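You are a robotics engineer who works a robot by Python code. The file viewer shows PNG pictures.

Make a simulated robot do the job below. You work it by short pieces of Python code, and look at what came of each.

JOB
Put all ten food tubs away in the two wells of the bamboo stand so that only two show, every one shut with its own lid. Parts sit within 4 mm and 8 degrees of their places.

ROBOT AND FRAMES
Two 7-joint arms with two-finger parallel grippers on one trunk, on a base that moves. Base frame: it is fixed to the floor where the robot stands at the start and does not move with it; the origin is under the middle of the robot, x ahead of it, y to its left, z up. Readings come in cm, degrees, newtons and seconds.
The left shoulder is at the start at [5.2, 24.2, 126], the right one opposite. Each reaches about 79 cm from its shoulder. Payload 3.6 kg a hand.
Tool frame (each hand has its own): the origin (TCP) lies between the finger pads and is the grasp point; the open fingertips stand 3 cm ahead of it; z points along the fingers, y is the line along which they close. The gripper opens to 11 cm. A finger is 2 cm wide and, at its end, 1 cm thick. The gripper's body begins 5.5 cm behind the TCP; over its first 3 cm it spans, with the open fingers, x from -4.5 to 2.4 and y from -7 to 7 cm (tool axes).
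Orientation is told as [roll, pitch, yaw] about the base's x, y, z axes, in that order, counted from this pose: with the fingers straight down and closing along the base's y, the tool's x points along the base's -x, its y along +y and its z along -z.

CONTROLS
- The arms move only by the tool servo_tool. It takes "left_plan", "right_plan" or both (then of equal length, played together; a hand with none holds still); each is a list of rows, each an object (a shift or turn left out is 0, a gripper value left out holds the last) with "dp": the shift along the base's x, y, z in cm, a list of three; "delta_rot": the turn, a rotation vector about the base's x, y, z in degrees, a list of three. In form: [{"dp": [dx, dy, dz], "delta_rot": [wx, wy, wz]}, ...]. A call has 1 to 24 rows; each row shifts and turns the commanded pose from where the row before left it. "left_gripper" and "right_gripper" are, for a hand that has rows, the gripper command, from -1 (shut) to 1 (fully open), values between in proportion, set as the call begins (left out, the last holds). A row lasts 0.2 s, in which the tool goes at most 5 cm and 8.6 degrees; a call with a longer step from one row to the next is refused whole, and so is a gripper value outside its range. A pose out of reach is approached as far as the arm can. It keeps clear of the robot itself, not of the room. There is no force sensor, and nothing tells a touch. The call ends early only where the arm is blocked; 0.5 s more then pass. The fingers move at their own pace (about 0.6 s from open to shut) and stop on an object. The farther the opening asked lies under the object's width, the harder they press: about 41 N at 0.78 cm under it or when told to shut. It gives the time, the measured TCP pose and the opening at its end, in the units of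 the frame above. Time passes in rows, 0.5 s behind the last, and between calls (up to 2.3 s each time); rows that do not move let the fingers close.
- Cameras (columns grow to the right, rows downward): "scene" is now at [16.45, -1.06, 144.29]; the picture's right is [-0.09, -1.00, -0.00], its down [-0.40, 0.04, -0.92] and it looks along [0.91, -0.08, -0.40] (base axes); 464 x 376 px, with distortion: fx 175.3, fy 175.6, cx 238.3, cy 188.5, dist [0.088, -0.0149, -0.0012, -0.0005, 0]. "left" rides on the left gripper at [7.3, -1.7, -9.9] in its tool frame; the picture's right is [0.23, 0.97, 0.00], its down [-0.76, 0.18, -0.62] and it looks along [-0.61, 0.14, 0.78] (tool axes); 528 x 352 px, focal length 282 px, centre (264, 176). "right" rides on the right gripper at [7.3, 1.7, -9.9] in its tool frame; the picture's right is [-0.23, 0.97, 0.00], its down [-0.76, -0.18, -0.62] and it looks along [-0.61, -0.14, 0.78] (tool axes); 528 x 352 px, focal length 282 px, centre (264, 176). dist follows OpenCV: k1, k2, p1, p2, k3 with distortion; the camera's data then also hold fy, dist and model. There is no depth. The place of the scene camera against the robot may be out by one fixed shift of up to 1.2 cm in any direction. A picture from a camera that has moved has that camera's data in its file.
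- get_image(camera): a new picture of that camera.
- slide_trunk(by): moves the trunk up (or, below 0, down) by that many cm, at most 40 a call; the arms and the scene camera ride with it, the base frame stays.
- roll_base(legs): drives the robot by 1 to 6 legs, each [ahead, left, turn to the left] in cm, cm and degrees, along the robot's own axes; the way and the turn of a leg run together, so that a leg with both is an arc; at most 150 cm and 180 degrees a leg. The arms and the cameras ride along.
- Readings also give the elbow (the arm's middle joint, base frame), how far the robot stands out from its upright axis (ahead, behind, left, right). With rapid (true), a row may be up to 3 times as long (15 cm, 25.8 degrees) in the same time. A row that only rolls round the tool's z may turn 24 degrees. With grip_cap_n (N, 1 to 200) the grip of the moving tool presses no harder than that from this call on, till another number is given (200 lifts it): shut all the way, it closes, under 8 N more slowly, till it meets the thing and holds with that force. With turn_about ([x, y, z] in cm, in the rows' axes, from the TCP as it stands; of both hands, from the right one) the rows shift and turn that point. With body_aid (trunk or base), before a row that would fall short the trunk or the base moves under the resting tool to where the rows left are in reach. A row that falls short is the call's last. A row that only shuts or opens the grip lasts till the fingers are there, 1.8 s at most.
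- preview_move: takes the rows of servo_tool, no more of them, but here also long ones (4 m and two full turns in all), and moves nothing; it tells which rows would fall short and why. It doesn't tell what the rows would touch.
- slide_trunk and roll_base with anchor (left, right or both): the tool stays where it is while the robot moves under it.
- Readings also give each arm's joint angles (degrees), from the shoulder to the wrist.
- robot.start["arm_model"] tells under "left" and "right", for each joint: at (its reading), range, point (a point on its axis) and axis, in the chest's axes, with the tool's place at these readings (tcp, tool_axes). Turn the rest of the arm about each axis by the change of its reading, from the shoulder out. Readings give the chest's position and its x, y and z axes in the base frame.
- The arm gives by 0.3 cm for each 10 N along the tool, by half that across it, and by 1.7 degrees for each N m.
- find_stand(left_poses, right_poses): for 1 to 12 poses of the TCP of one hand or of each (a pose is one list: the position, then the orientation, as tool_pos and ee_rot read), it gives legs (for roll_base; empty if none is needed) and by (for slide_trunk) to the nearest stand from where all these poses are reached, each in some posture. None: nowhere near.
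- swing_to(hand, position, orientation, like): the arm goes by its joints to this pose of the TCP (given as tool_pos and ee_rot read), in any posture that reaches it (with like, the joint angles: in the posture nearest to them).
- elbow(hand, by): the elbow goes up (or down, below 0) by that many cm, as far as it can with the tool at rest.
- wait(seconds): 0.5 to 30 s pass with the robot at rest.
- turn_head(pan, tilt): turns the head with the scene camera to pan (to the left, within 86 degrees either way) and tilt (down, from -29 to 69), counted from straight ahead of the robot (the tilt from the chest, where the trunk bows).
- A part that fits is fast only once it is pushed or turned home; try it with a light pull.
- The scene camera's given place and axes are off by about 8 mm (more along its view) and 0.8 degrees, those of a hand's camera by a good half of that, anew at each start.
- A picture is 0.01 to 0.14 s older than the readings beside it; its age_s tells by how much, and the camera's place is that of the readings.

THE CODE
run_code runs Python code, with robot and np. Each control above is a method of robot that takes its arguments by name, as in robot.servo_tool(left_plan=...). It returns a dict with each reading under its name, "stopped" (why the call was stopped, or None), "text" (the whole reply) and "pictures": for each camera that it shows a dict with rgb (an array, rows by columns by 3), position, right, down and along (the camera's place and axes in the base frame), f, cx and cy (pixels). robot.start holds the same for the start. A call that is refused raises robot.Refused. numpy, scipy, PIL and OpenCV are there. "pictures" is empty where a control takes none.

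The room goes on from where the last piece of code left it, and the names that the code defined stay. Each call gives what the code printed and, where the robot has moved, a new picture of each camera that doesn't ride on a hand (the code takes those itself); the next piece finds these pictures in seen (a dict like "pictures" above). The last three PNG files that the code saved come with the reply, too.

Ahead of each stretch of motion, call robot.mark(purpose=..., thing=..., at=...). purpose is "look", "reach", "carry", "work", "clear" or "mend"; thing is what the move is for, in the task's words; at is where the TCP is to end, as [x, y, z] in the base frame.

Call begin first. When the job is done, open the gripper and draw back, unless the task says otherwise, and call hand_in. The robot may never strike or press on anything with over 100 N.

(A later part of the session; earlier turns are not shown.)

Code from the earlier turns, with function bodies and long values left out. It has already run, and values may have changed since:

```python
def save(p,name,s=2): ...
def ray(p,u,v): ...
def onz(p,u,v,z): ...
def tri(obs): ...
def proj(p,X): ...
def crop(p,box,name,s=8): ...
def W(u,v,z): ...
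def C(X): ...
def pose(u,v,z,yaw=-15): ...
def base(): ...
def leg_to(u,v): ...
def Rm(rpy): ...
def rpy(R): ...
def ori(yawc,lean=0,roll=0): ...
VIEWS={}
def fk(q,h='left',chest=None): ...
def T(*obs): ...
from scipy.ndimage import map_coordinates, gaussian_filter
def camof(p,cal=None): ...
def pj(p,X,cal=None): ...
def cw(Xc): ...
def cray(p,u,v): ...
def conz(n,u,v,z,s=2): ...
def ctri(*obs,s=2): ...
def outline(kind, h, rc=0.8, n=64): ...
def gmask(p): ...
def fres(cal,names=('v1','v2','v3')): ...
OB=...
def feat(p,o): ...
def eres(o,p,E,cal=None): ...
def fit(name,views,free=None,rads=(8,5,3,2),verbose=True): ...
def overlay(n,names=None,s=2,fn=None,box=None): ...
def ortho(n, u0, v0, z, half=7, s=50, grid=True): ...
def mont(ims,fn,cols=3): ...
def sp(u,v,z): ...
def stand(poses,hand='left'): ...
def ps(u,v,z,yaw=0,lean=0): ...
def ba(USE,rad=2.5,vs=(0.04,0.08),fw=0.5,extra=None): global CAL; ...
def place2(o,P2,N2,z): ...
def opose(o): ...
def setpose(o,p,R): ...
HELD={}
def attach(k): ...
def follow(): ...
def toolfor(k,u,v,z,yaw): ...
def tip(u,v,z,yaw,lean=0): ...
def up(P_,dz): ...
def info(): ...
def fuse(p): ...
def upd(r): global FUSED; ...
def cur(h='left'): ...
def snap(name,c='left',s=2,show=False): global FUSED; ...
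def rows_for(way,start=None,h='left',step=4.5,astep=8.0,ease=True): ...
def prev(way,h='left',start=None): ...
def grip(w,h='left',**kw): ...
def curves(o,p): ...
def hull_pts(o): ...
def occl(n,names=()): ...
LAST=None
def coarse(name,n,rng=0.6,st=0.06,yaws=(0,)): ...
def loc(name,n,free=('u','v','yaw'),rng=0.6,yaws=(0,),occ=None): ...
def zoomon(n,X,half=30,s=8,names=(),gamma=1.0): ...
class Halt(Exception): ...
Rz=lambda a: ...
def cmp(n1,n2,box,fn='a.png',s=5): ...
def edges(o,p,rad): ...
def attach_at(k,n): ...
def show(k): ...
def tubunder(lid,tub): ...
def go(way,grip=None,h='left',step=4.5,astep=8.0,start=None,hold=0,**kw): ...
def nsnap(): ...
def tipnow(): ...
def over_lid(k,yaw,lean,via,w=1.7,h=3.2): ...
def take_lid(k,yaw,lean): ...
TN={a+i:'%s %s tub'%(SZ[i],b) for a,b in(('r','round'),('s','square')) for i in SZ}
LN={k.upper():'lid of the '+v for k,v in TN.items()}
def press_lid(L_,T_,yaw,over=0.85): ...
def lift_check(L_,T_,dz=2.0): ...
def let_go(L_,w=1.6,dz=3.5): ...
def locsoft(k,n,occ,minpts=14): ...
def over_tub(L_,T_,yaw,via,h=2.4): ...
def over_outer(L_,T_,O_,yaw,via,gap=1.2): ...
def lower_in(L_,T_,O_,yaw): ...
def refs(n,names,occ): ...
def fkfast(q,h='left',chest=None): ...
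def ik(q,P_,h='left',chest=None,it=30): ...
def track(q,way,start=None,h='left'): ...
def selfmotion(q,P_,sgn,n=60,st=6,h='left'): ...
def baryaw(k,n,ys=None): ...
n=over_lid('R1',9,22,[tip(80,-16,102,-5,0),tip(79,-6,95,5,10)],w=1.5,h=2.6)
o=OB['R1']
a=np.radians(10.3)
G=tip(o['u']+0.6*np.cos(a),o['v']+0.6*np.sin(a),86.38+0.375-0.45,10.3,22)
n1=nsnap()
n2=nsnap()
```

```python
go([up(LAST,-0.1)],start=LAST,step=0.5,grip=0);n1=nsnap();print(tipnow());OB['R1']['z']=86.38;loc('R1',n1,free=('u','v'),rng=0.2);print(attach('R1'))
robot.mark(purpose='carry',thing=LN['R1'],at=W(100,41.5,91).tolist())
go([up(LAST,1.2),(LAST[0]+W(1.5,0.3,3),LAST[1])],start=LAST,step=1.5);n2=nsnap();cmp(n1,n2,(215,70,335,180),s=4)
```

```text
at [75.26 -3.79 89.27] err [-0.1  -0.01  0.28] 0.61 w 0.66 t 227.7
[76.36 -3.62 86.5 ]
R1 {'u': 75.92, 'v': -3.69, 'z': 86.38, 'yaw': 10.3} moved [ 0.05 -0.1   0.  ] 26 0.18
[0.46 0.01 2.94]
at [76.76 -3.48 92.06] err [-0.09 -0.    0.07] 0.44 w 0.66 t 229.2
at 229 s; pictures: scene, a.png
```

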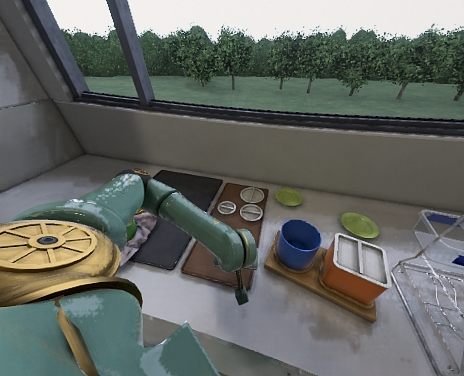

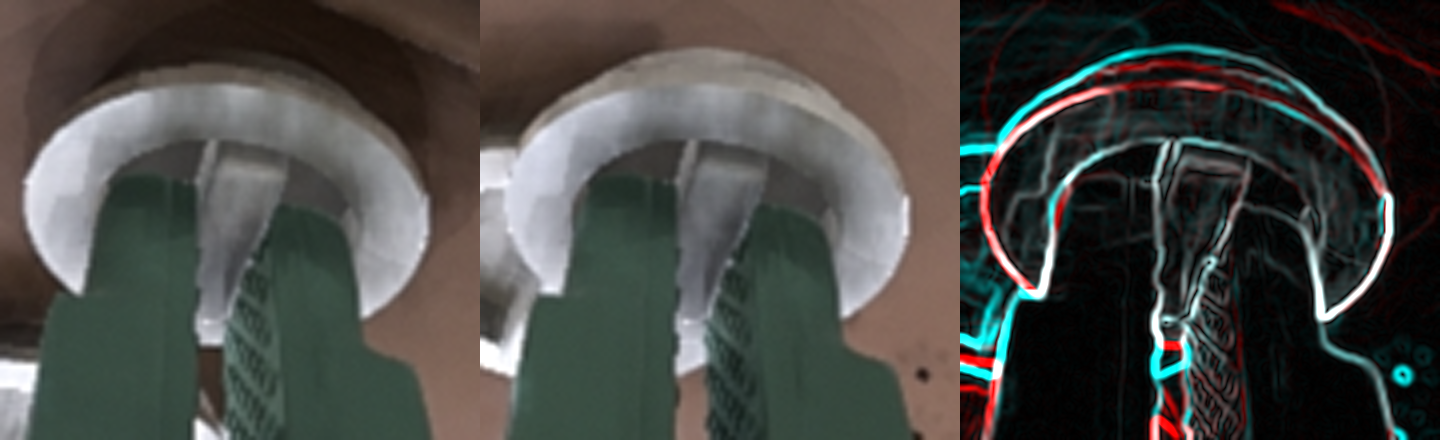

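```python
n=over_tub('R1','r1',30,[toolfor('R1',86,4,92,12),toolfor('R1',101,32,93,27),toolfor('R1',101.15,42.3,92.3,30)]);overlay(n,['R1','r1'],s=3)
```

```text
at [100.51  41.95  93.46] err [-0.05 -0.   -0.03] 0.29 w 0.66 t 233.0
q [51.3, 91.0, -80.8, 61.8, 106.0, -47.3, 48.4] elbow [ 68.82  33.84 124.48] trunk -0.1
r1 {'u': 101.22, 'v': 42.41, 'z': 88.2} moved [0.07 0.09 0.  ] 31 0.12
R1 {'u': 101.14, 'v': 42.3, 'z': 90.54, 'yaw': 30.05, 'tu': -0.1, 'tv': -0.19}
at 233 s; pictures: scene, v93.png
```

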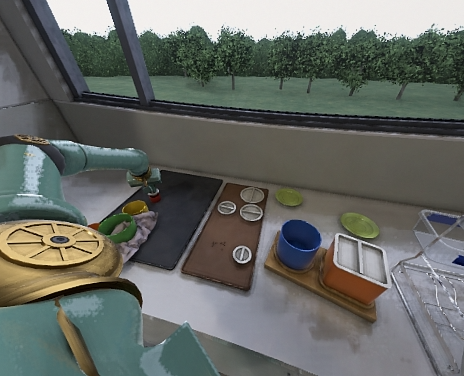

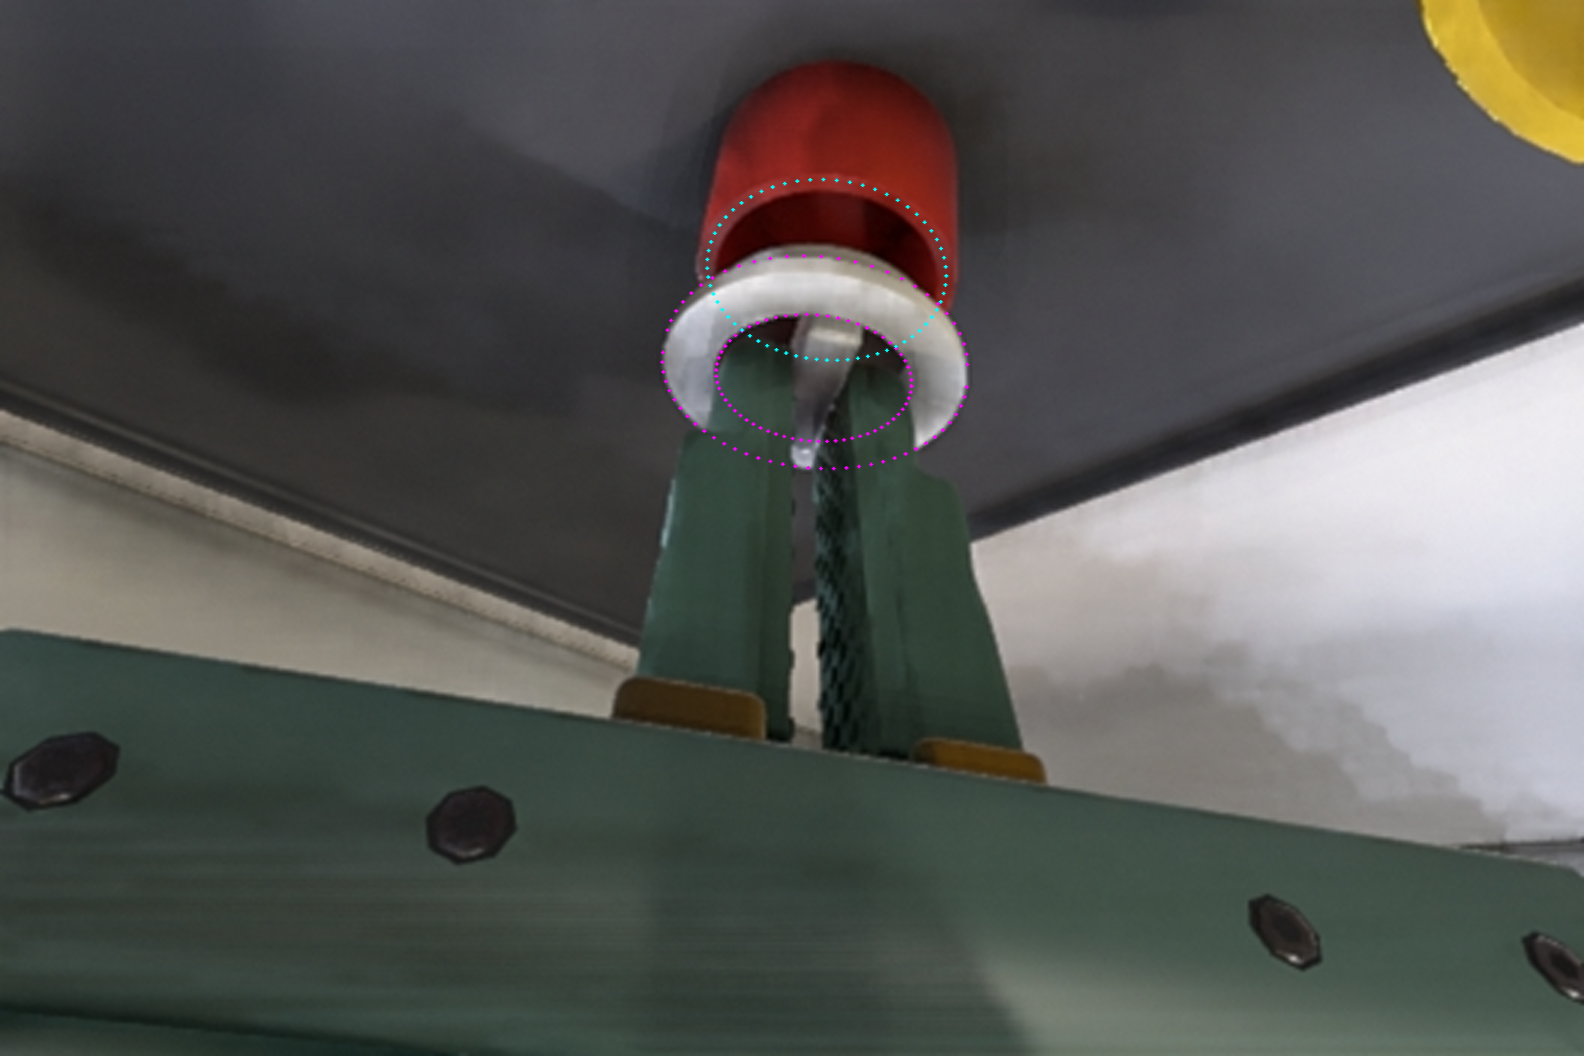

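```python
press_lid('R1','r1',30);lift_check('R1','r1')
```

```text
at [100.6   42.05  91.56] err [0.01 0.03 0.47] 0.48 w 0.66 t 234.8
R1 {'u': 101.11, 'v': 42.46, 'z': 88.68, 'yaw': 30.27, 'tu': 0.43, 'tv': 0.18}
over rim 0.48
at [100.51  41.95  91.33] err [-0.09 -0.06  0.84] 0.52 w 0.66 t 236.1
R1 {'u': 101.1, 'v': 42.36, 'z': 88.42, 'yaw': 30.32, 'tu': 0.37, 'tv': -0.06}
over rim 0.23
at [100.57  42.01  93.41] err [-0.02 -0.    0.1 ] 0.43 w 0.66 t 237.7
R1 {'u': 101.19, 'v': 42.42, 'z': 90.47, 'yaw': 30.11, 'tu': 0.24, 'tv': 0.38}
at 238 s; pictures: scene, lift.png
```

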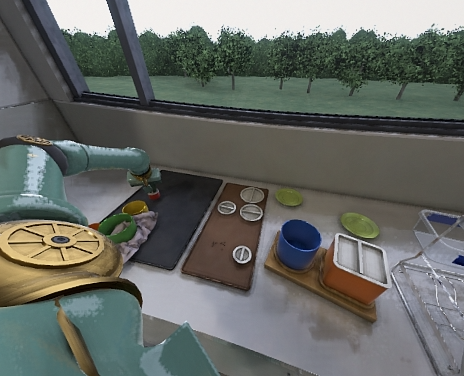

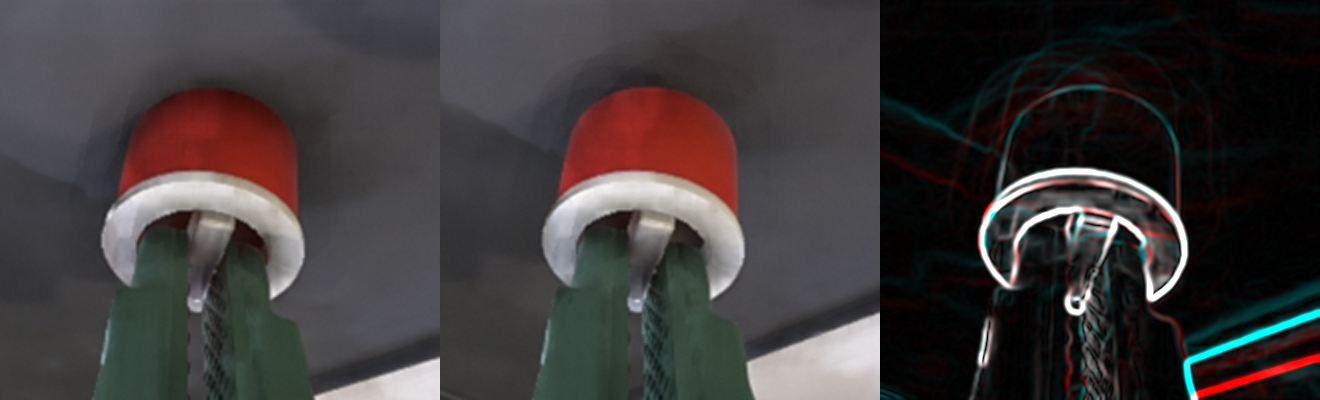

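```python
n=over_outer('R1','r1','r2',35,[toolfor('R1',100,44,96.5,30),toolfor('R1',90,49.5,97,33),toolfor('R1',77.4,49.45,97,35)]);overlay(n,['R1','r2','r4'])
```

```text
at [76.86 49.06 97.1 ] err [ 0.06  0.01 -0.15] 0.41 w 0.66 t 240.7
q [54.1, 127.9, -107.4, 99.3, 100.0, -22.3, 45.0] elbow [ 53.13  37.41 136.29] trunk -0.0
r2 {'u': 77.47, 'v': 49.5, 'z': 90.21} moved [0.1  0.02 0.  ] 41 0.21
R1 {'u': 77.47, 'v': 49.43, 'z': 94.19, 'yaw': 34.94, 'tu': -0.43, 'tv': 0.02}
at 241 s; pictures: scene, v97.png
```

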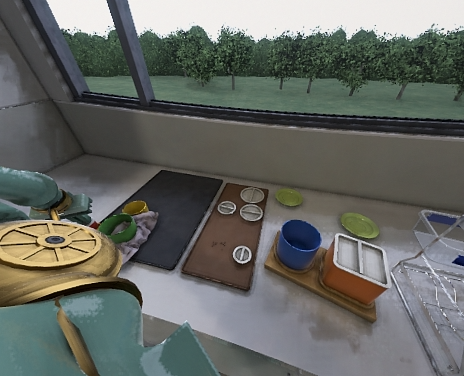

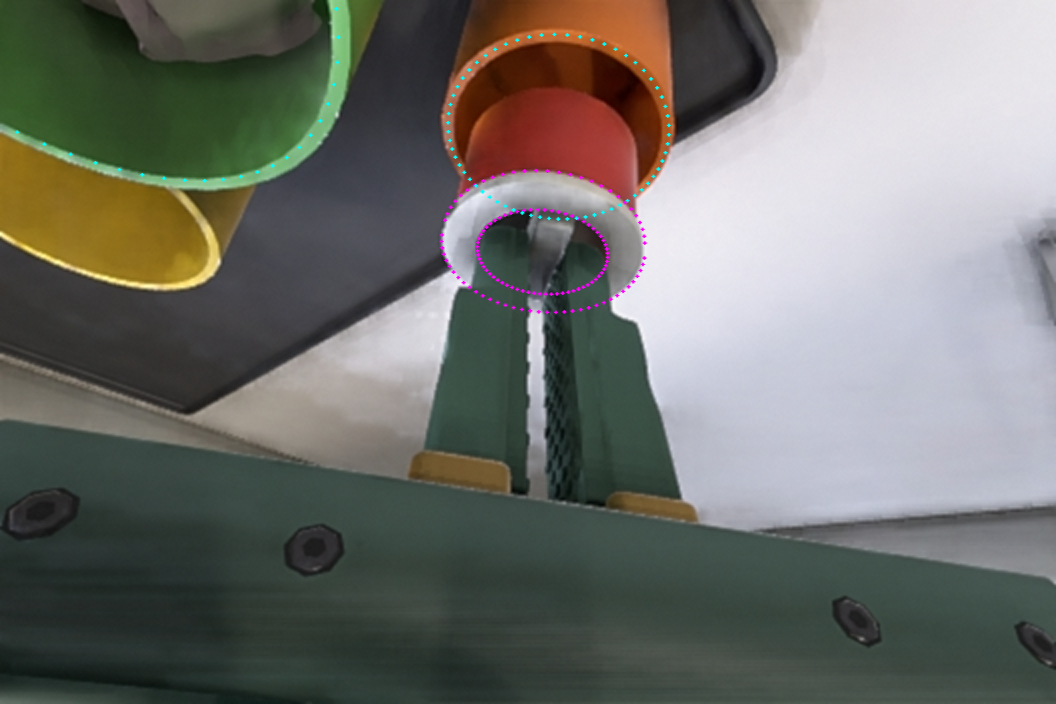

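```python
n=lower_in('R1','r1','r2',35)
robot.mark(purpose='clear',thing=TN['r1']+', shut',at=up(cur(),3)[0].tolist())
grip(0.9);HELD.clear();go([(*up(LAST,0.9),0.6),(*up(LAST,3.2),1.5)],start=LAST);n=nsnap();OB['R1'].update(tu=0,tv=0)
loc('r2',n,free=('u','v'),rng=0.2);loc('R1',n,free=('u','v','z'),rng=0.3);overlay(n,['R1','r2'],s=3)
```

```text
at [76.74 48.88 95.16] err [-0.12 -0.19  0.11] 0.25 w 0.66 t 242.0
at [76.87 49.16 93.73] err [-0.    0.09 -0.07] 0.45 w 0.66 t 242.8
r2 {'u': 77.43, 'v': 49.42, 'z': 90.21} moved [ 0.   -0.06  0.  ] 39 0.27
R1 {'u': 77.44, 'v': 49.61, 'z': 90.8, 'yaw': 35.33, 'tu': 0.18, 'tv': -0.14}
at [77.06 48.99 91.74] err [ 0.19 -0.04  0.19] 0.25 w 0.66 t 244.0
R1 {'u': 77.56, 'v': 49.4, 'z': 88.82, 'yaw': 34.77, 'tu': 0.13, 'tv': -0.11}
r2 {'u': 77.54, 'v': 49.42, 'z': 90.21} moved [ 0.11 -0.02  0.  ] 29 0.13
grip 0.93 [77.05 48.98 91.79] [0.1, -22.8, 19.7]
at [76.88 49.02 94.88] err [ 0.01 -0.01  0.13] 0.33 w 0.93 t 246.1
r2 {'u': 77.45, 'v': 49.46, 'z': 90.21} moved [-0.09  0.04  0.  ] 48 0.11
R1 {'u': 77.48, 'v': 49.4, 'z': 88.89, 'yaw': 34.77, 'tu': 0, 'tv': 0} moved [-0.07 -0.01  0.06] 89 0.19
at 246 s; pictures: scene, v100.png
```

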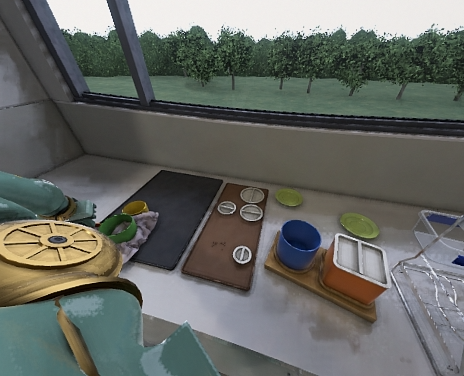

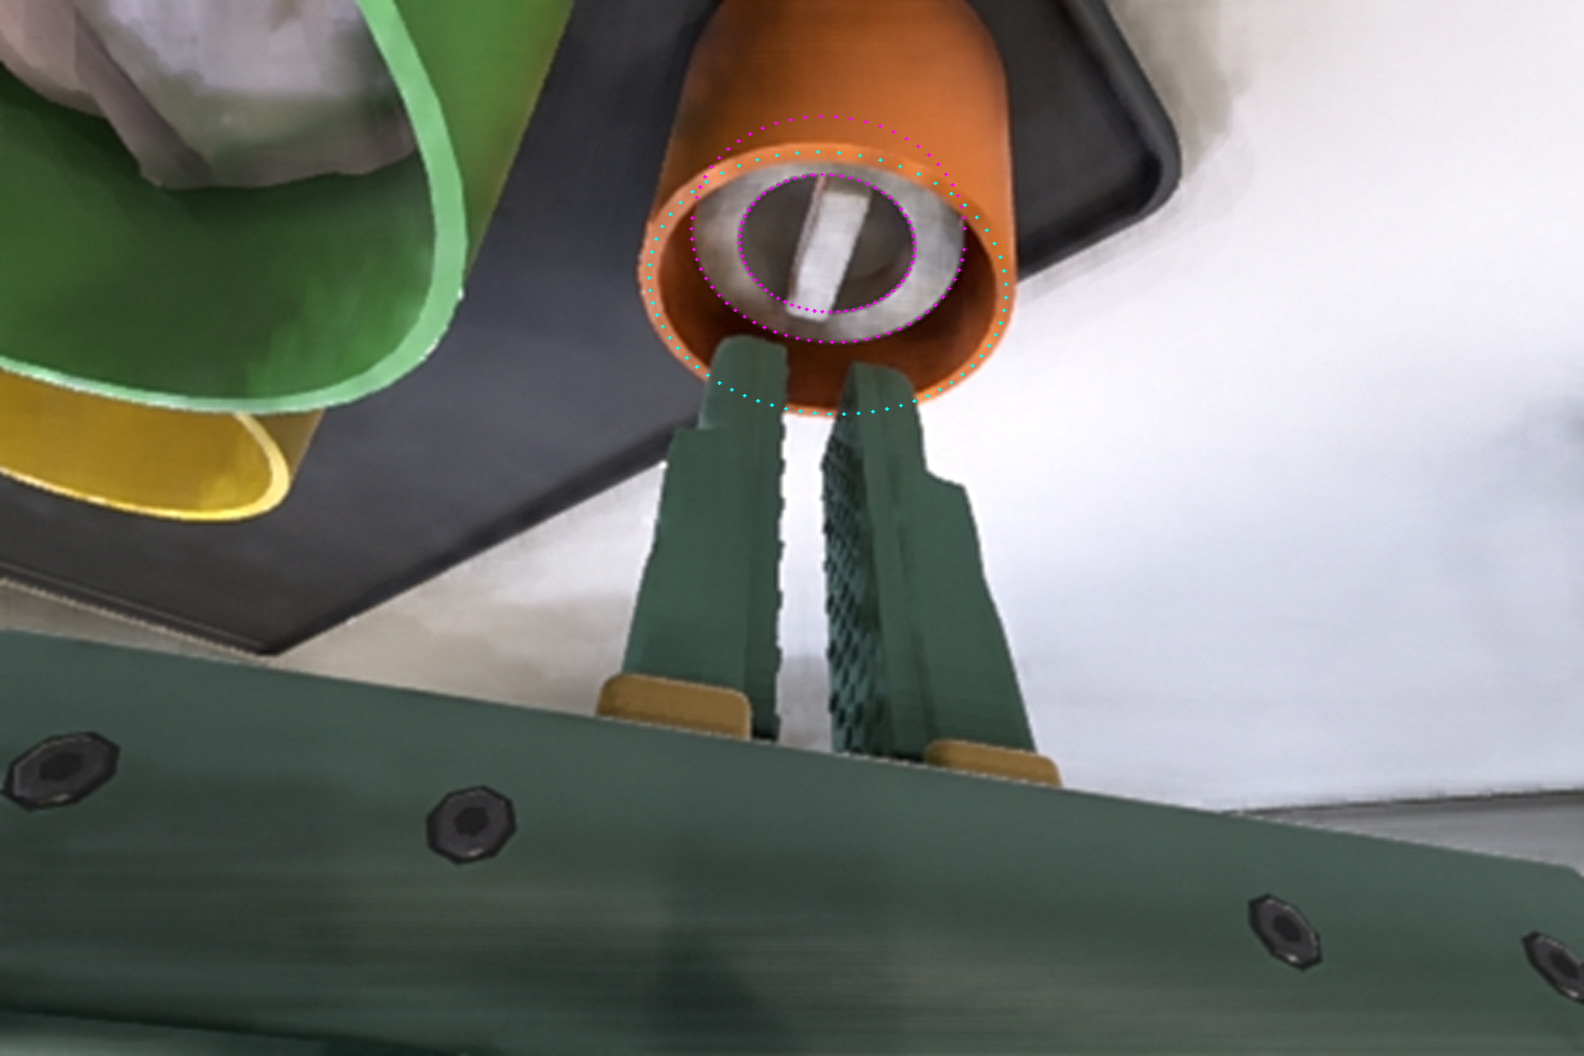

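```python
robot.mark(purpose='look',thing='cloth fringe in the yellow round tub',at=W(91,39,102).tolist())
go([up(cur(),5),(W(91,39,102),ori(-80,0))],grip=5,hold=1);info();n=nsnap();loc('r3',n,rng=0.6);loc('r4',n,rng=0.6);overlay(n,['r3','r4'],s=3)
```

```text
at [ 91.14  39.13 102.03] err [0.14 0.13 0.03] 0.45 w 5.01 t 250.0
q [68.8, 104.8, -82.4, 76.8, 126.3, -88.2, -52.7] elbow [ 63.03  36.86 128.29] trunk -0.2
r3 {'u': 88.88, 'v': 41.2, 'z': 92.19} moved [-0.06  0.03  0.  ] 43 0.08
r4 {'u': 78.89, 'v': 39.28, 'z': 94.09, 'tu': 0.24, 'tv': 0.12, 'yaw': -24.8} moved [-0.16 -0.1   0.  ] 26 0.13
at 250 s; pictures: scene, v101.png
```

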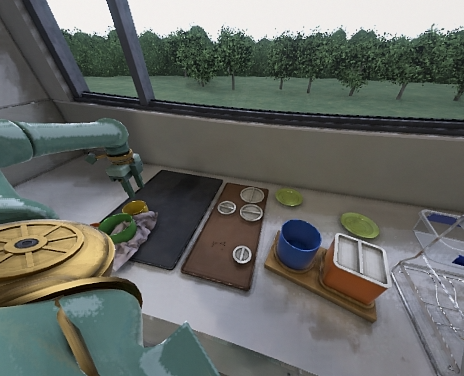

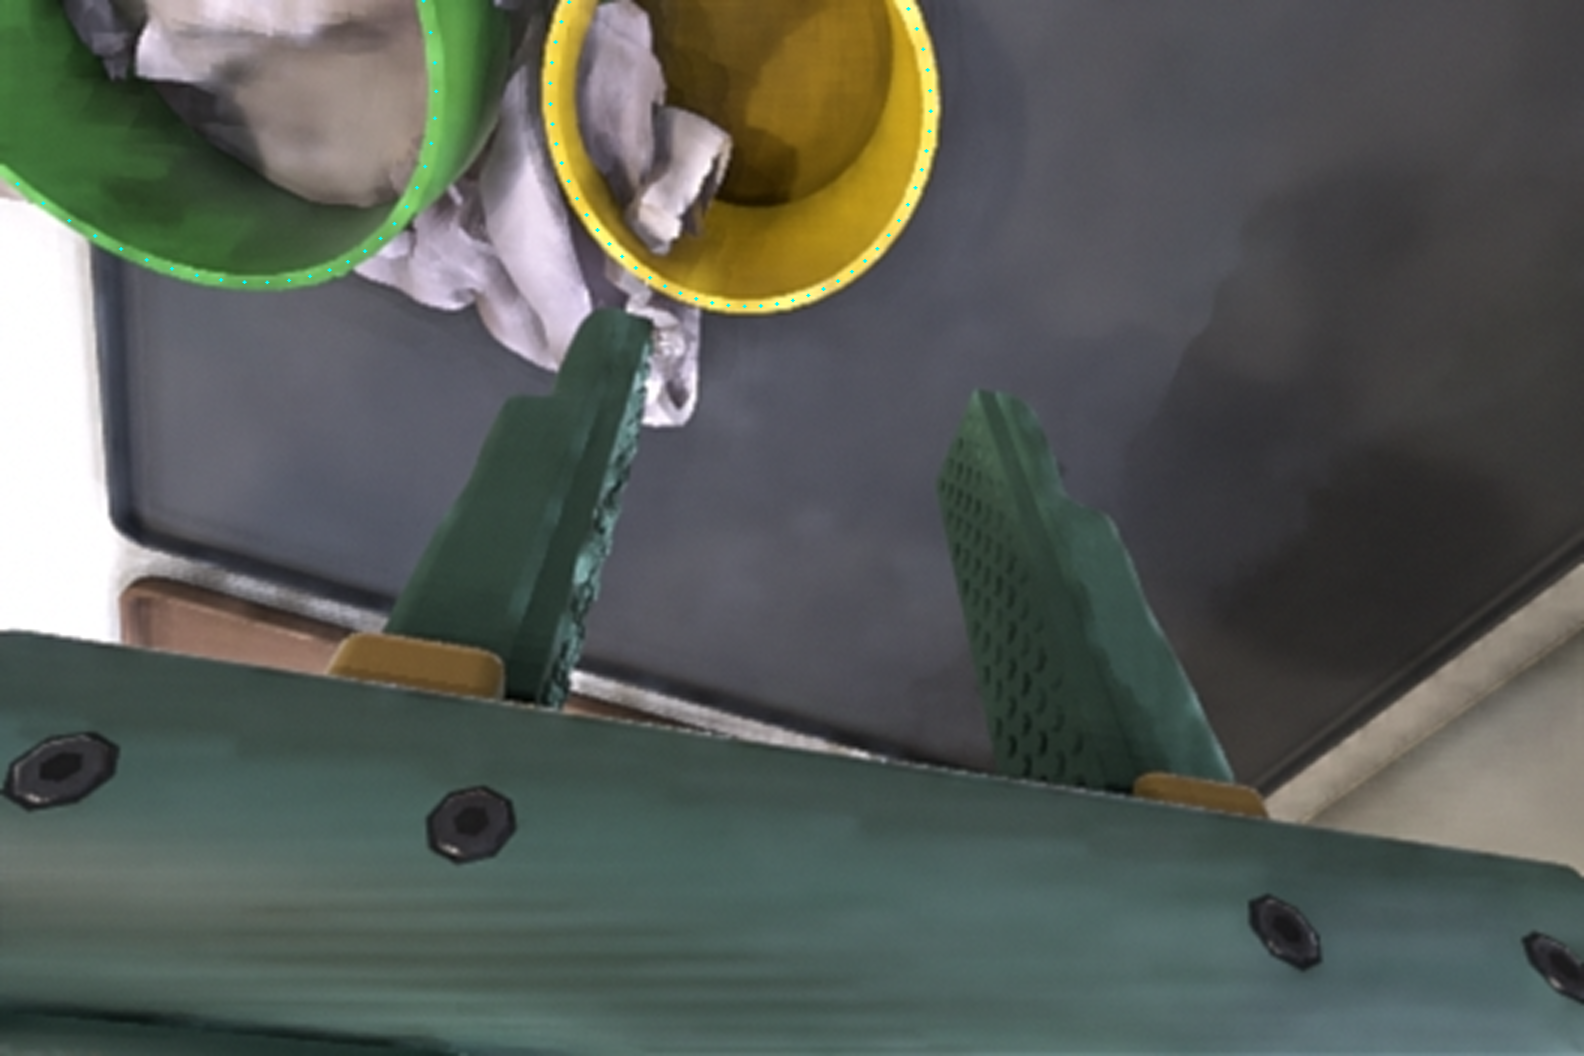

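```python
o=OB['r4'];o.update(u=78.95,v=39.33,z=94.15,tu=0,tv=0)
G=tip(o['u']+0.1,o['v']-0.1,87.2,5)
robot.mark(purpose='reach',thing='cloth caught in the green round tub',at=G[0].tolist())
go([up(G,10),up(G,8.2)],grip=3.7,hold=1);n=nsnap();loc('r4',n,rng=0.3);overlay(n,['r4','r3']);info()
G=tip(o['u']+0.1,o['v']-0.1,87.2,5)
go([up(G,3)],step=2)
for dz in(1.2,0):
    go([up(G,dz)],step=1.2,start=LAST)
    if cur()[0][2]-LAST[0][2]>0.35: print('held up');break
grip(0);n=nsnap();overlay(n,['r4','r3'])
```

```text
at [78.99 39.28 98.33] err [-0.06  0.05 -0.07] 0.14 w 3.71 t 253.3
r4 {'u': 78.9, 'v': 39.41, 'z': 94.15, 'tu': 0, 'tv': 0, 'yaw': -24.8} moved [-0.05  0.08  0.  ] 45 0.18
q [56.4, 122.6, -92.6, 101.3, 122.8, -60.5, 23.9] elbow [ 55.78  37.56 134.43] trunk -0.3
at [79.11 39.15 93.35] err [ 0.11 -0.16  0.15] 0.17 w 3.71 t 255.2
at [79.17 39.29 91.58] err [ 0.17 -0.02  0.18] 0.22 w 3.71 t 256.3
at [78.97 39.23 90.48] err [-0.03 -0.09  0.28] 0.33 w 3.71 t 257.3
grip 0.34 [78.93 39.26 90.51] [0.2, 0.0, -10.2]
at 259 s; pictures: scene, v102.png, v103.png
```

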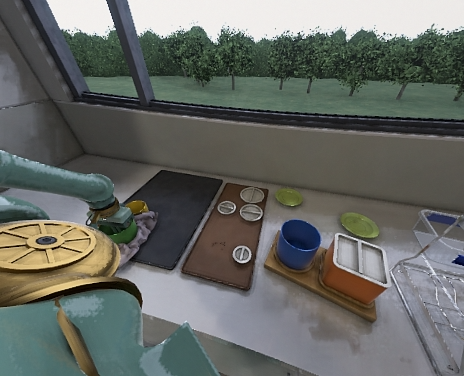

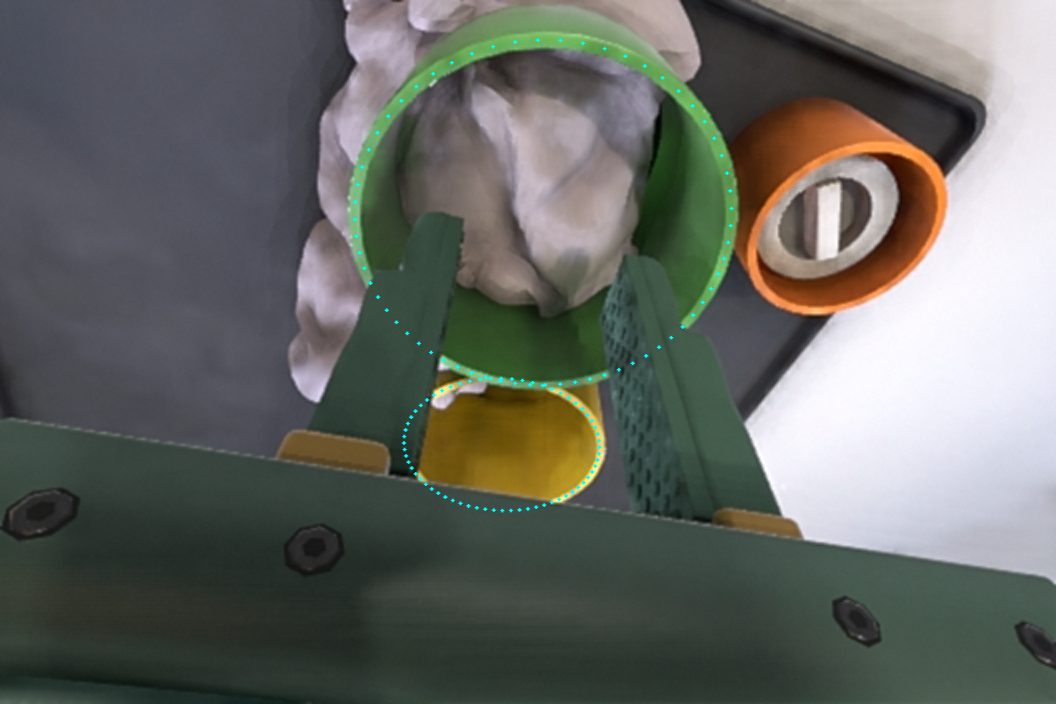

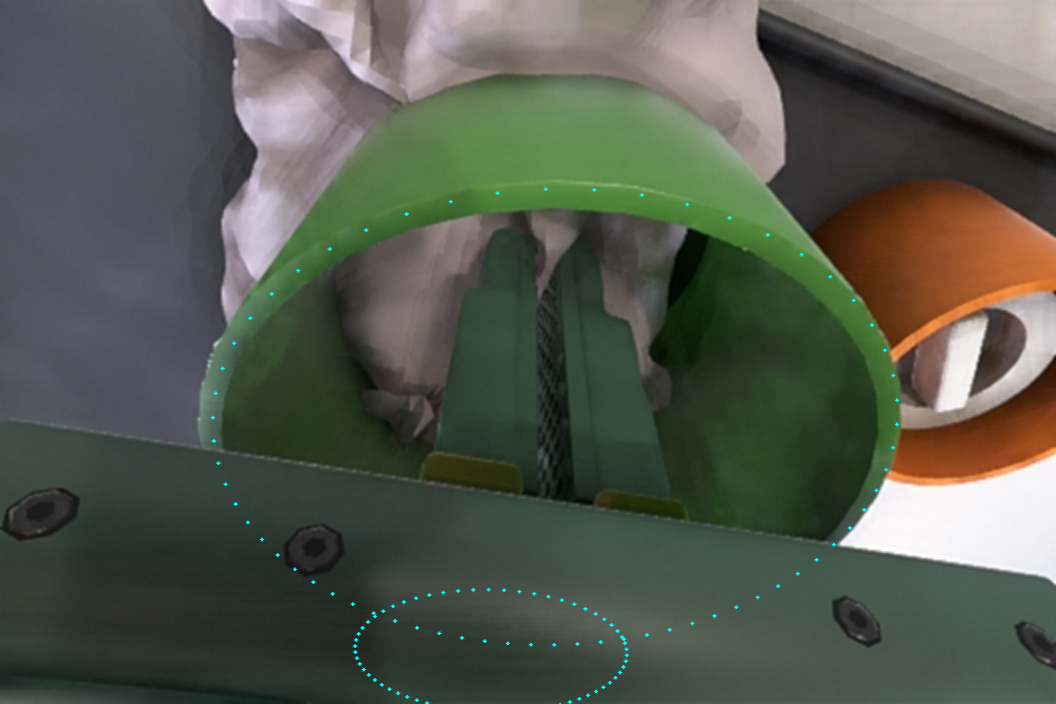

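```python
robot.mark(purpose='carry',thing='cloth with the two round tubs caught in it',at=W(69,-9,95).tolist())
p0=LAST
go([up(p0,4.5),(p0[0]+W(0.5,-3,7.5),Rz(-8)@p0[1]),(p0[0]+W(1,-10,9),Rz(-30)@p0[1])],start=LAST,step=1.3,astep=4,hold=2);info()
n=nsnap();OB['r4'].update(u=79.9,v=29.5,z=100.3);loc('r4',n,free=('u','v','z','tu','tv'),rng=1.5);overlay(n,['r4'])
Sx=snap('sc','scene');crop(Sx,(80,160,230,280),'a.png',7)
```

```text
at [80.12 29.16 99.39] err [ 0.12 -0.15  0.19] 0.14 w 0.31 t 262.5
q [55.9, 119.7, -84.0, 116.7, 112.7, -65.8, 20.0] elbow [ 57.32  37.5  134.18] trunk -0.1
r4 {'u': 79.69, 'v': 28.21, 'z': 100.29, 'tu': 0.58, 'tv': -1.36, 'yaw': -24.8} moved [-0.21 -1.29 -0.01] 16 0.21
at 264 s; pictures: scene, v104.png, a.png
```

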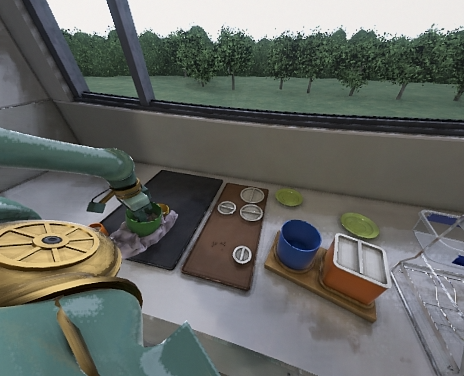

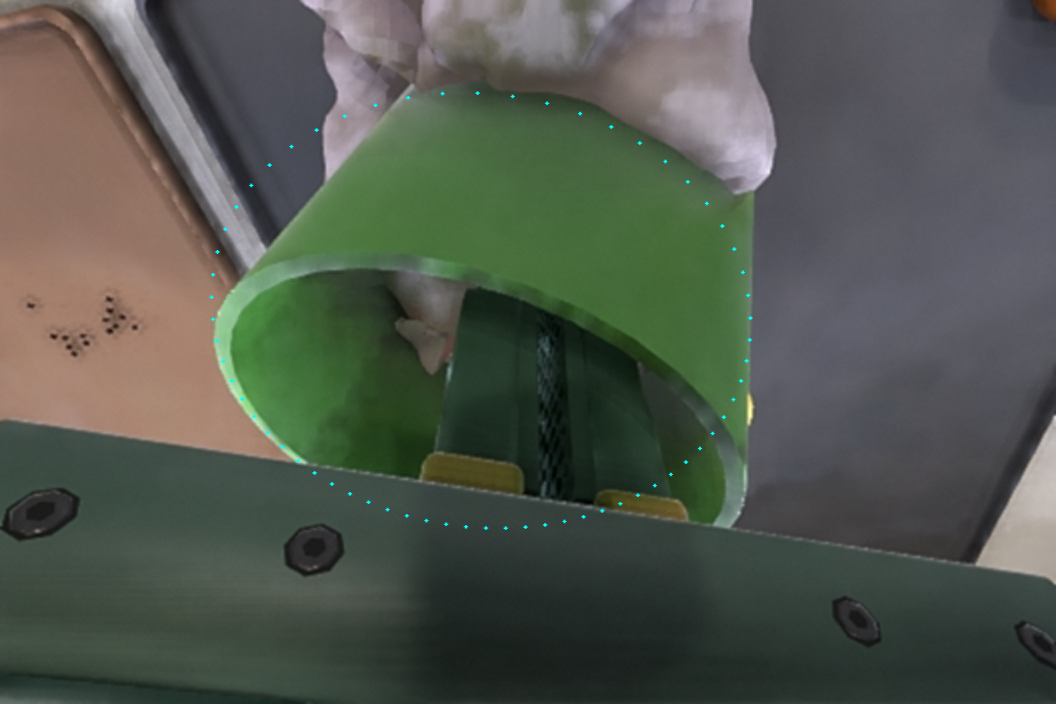

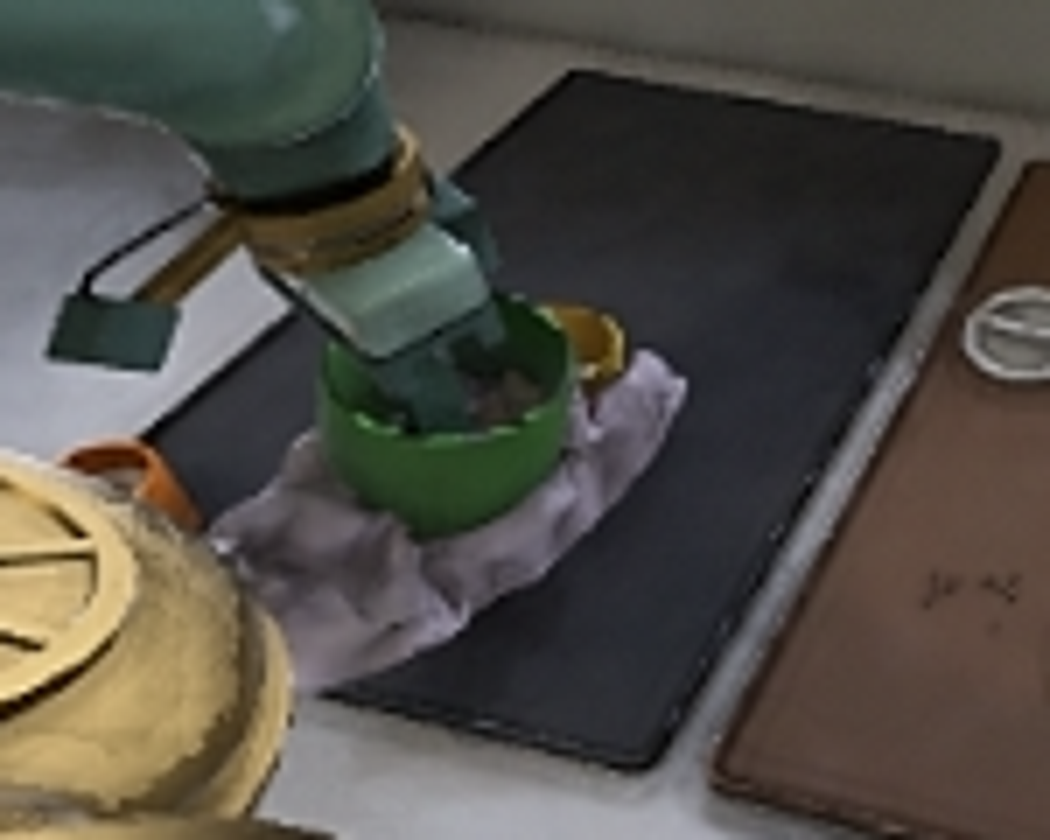

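```python
p1=LAST
go([(p1[0]+W(1.5,0,4),Rz(-10)@p1[1]),(p1[0]+W(1,-2,6.5),Rz(-45)@p1[1])],start=LAST,step=1.3,astep=5,hold=3);info()
n=nsnap();save(VIEWS[n],'b.png')
Sx=snap('sd','scene');crop(Sx,(80,150,230,280),'a.png',7)
```

```text
at [ 81.25  27.24 105.82] err [ 0.25 -0.07  0.12] 0.22 w 0.31 t 266.9
q [62.6, 121.6, -74.6, 119.1, 122.7, -84.1, -16.9] elbow [ 55.86  37.9  133.83] trunk -0.2
at 267 s; pictures: scene, b.png, a.png
```

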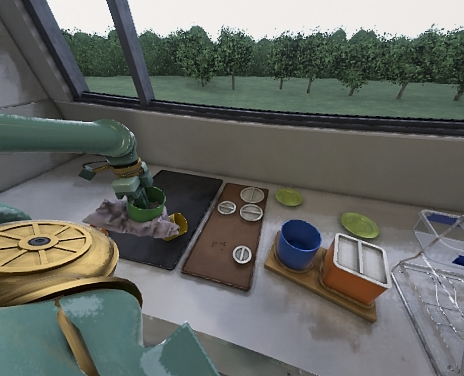

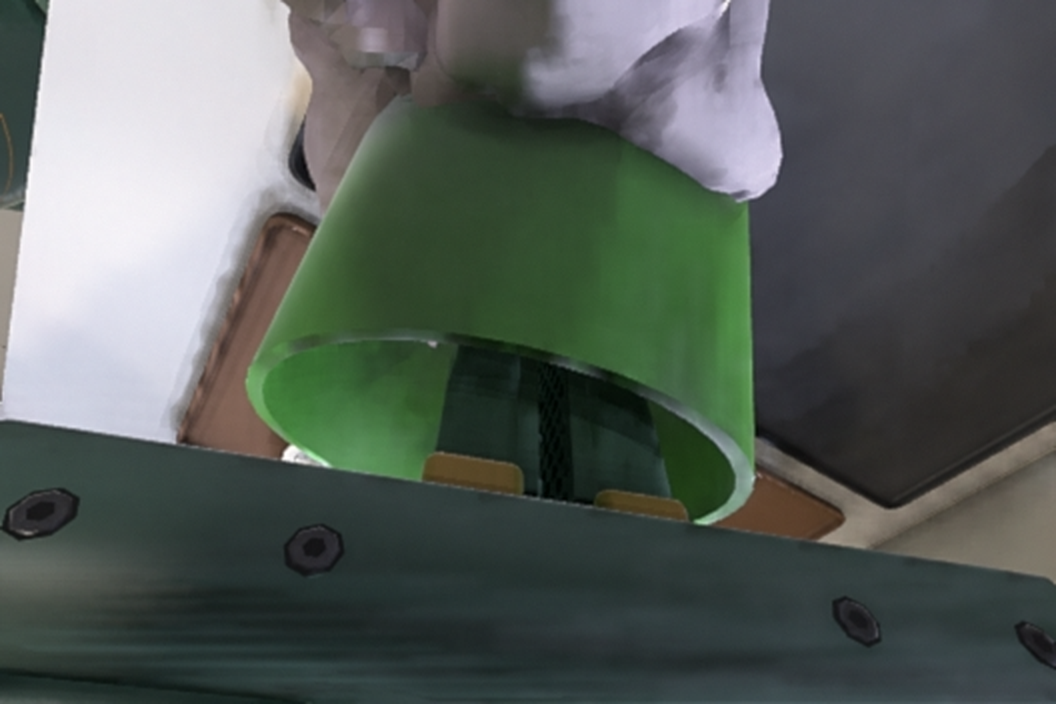

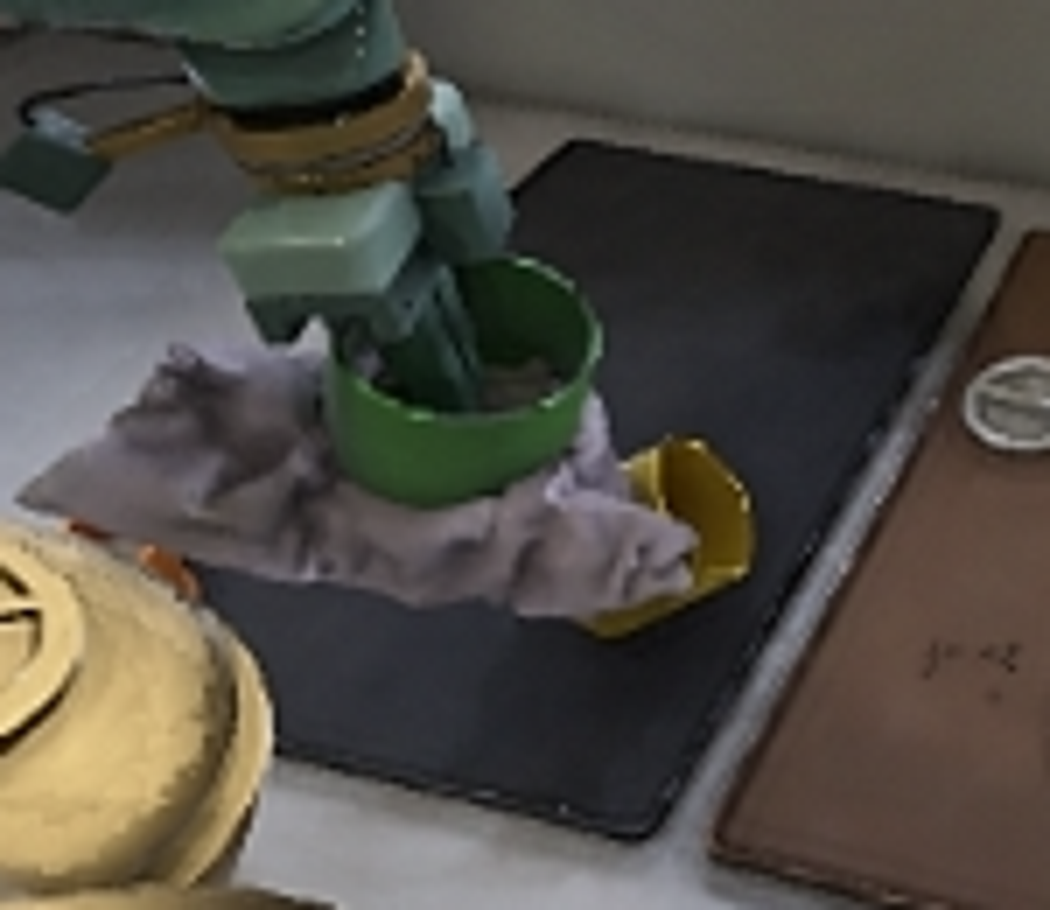

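```python
upd(robot.turn_head(pan=25,tilt=55))
go([(W(80,22,108),ori(-80)),(W(77.5,4,108),ori(-95)),(W(69.5,-16,108),ori(-98))],start=LAST,step=2.2,astep=5,hold=3);info()
n=nsnap();save(VIEWS[n],'b.png')
Sx=snap('se','scene');save(Sx,'a.png',3);pr=snap('r0','right',show=True)
```

```text
at [ 69.55 -16.03 108.01] err [ 0.05 -0.03  0.01] 0.32 w 0.31 t 274.4
q [78.7, 36.5, -69.6, 131.8, 137.0, -134.9, 75.1] elbow [ 82.1    8.98 119.03] trunk -0.2
at 274 s; pictures: scene, b.png, a.png, r0.png
```

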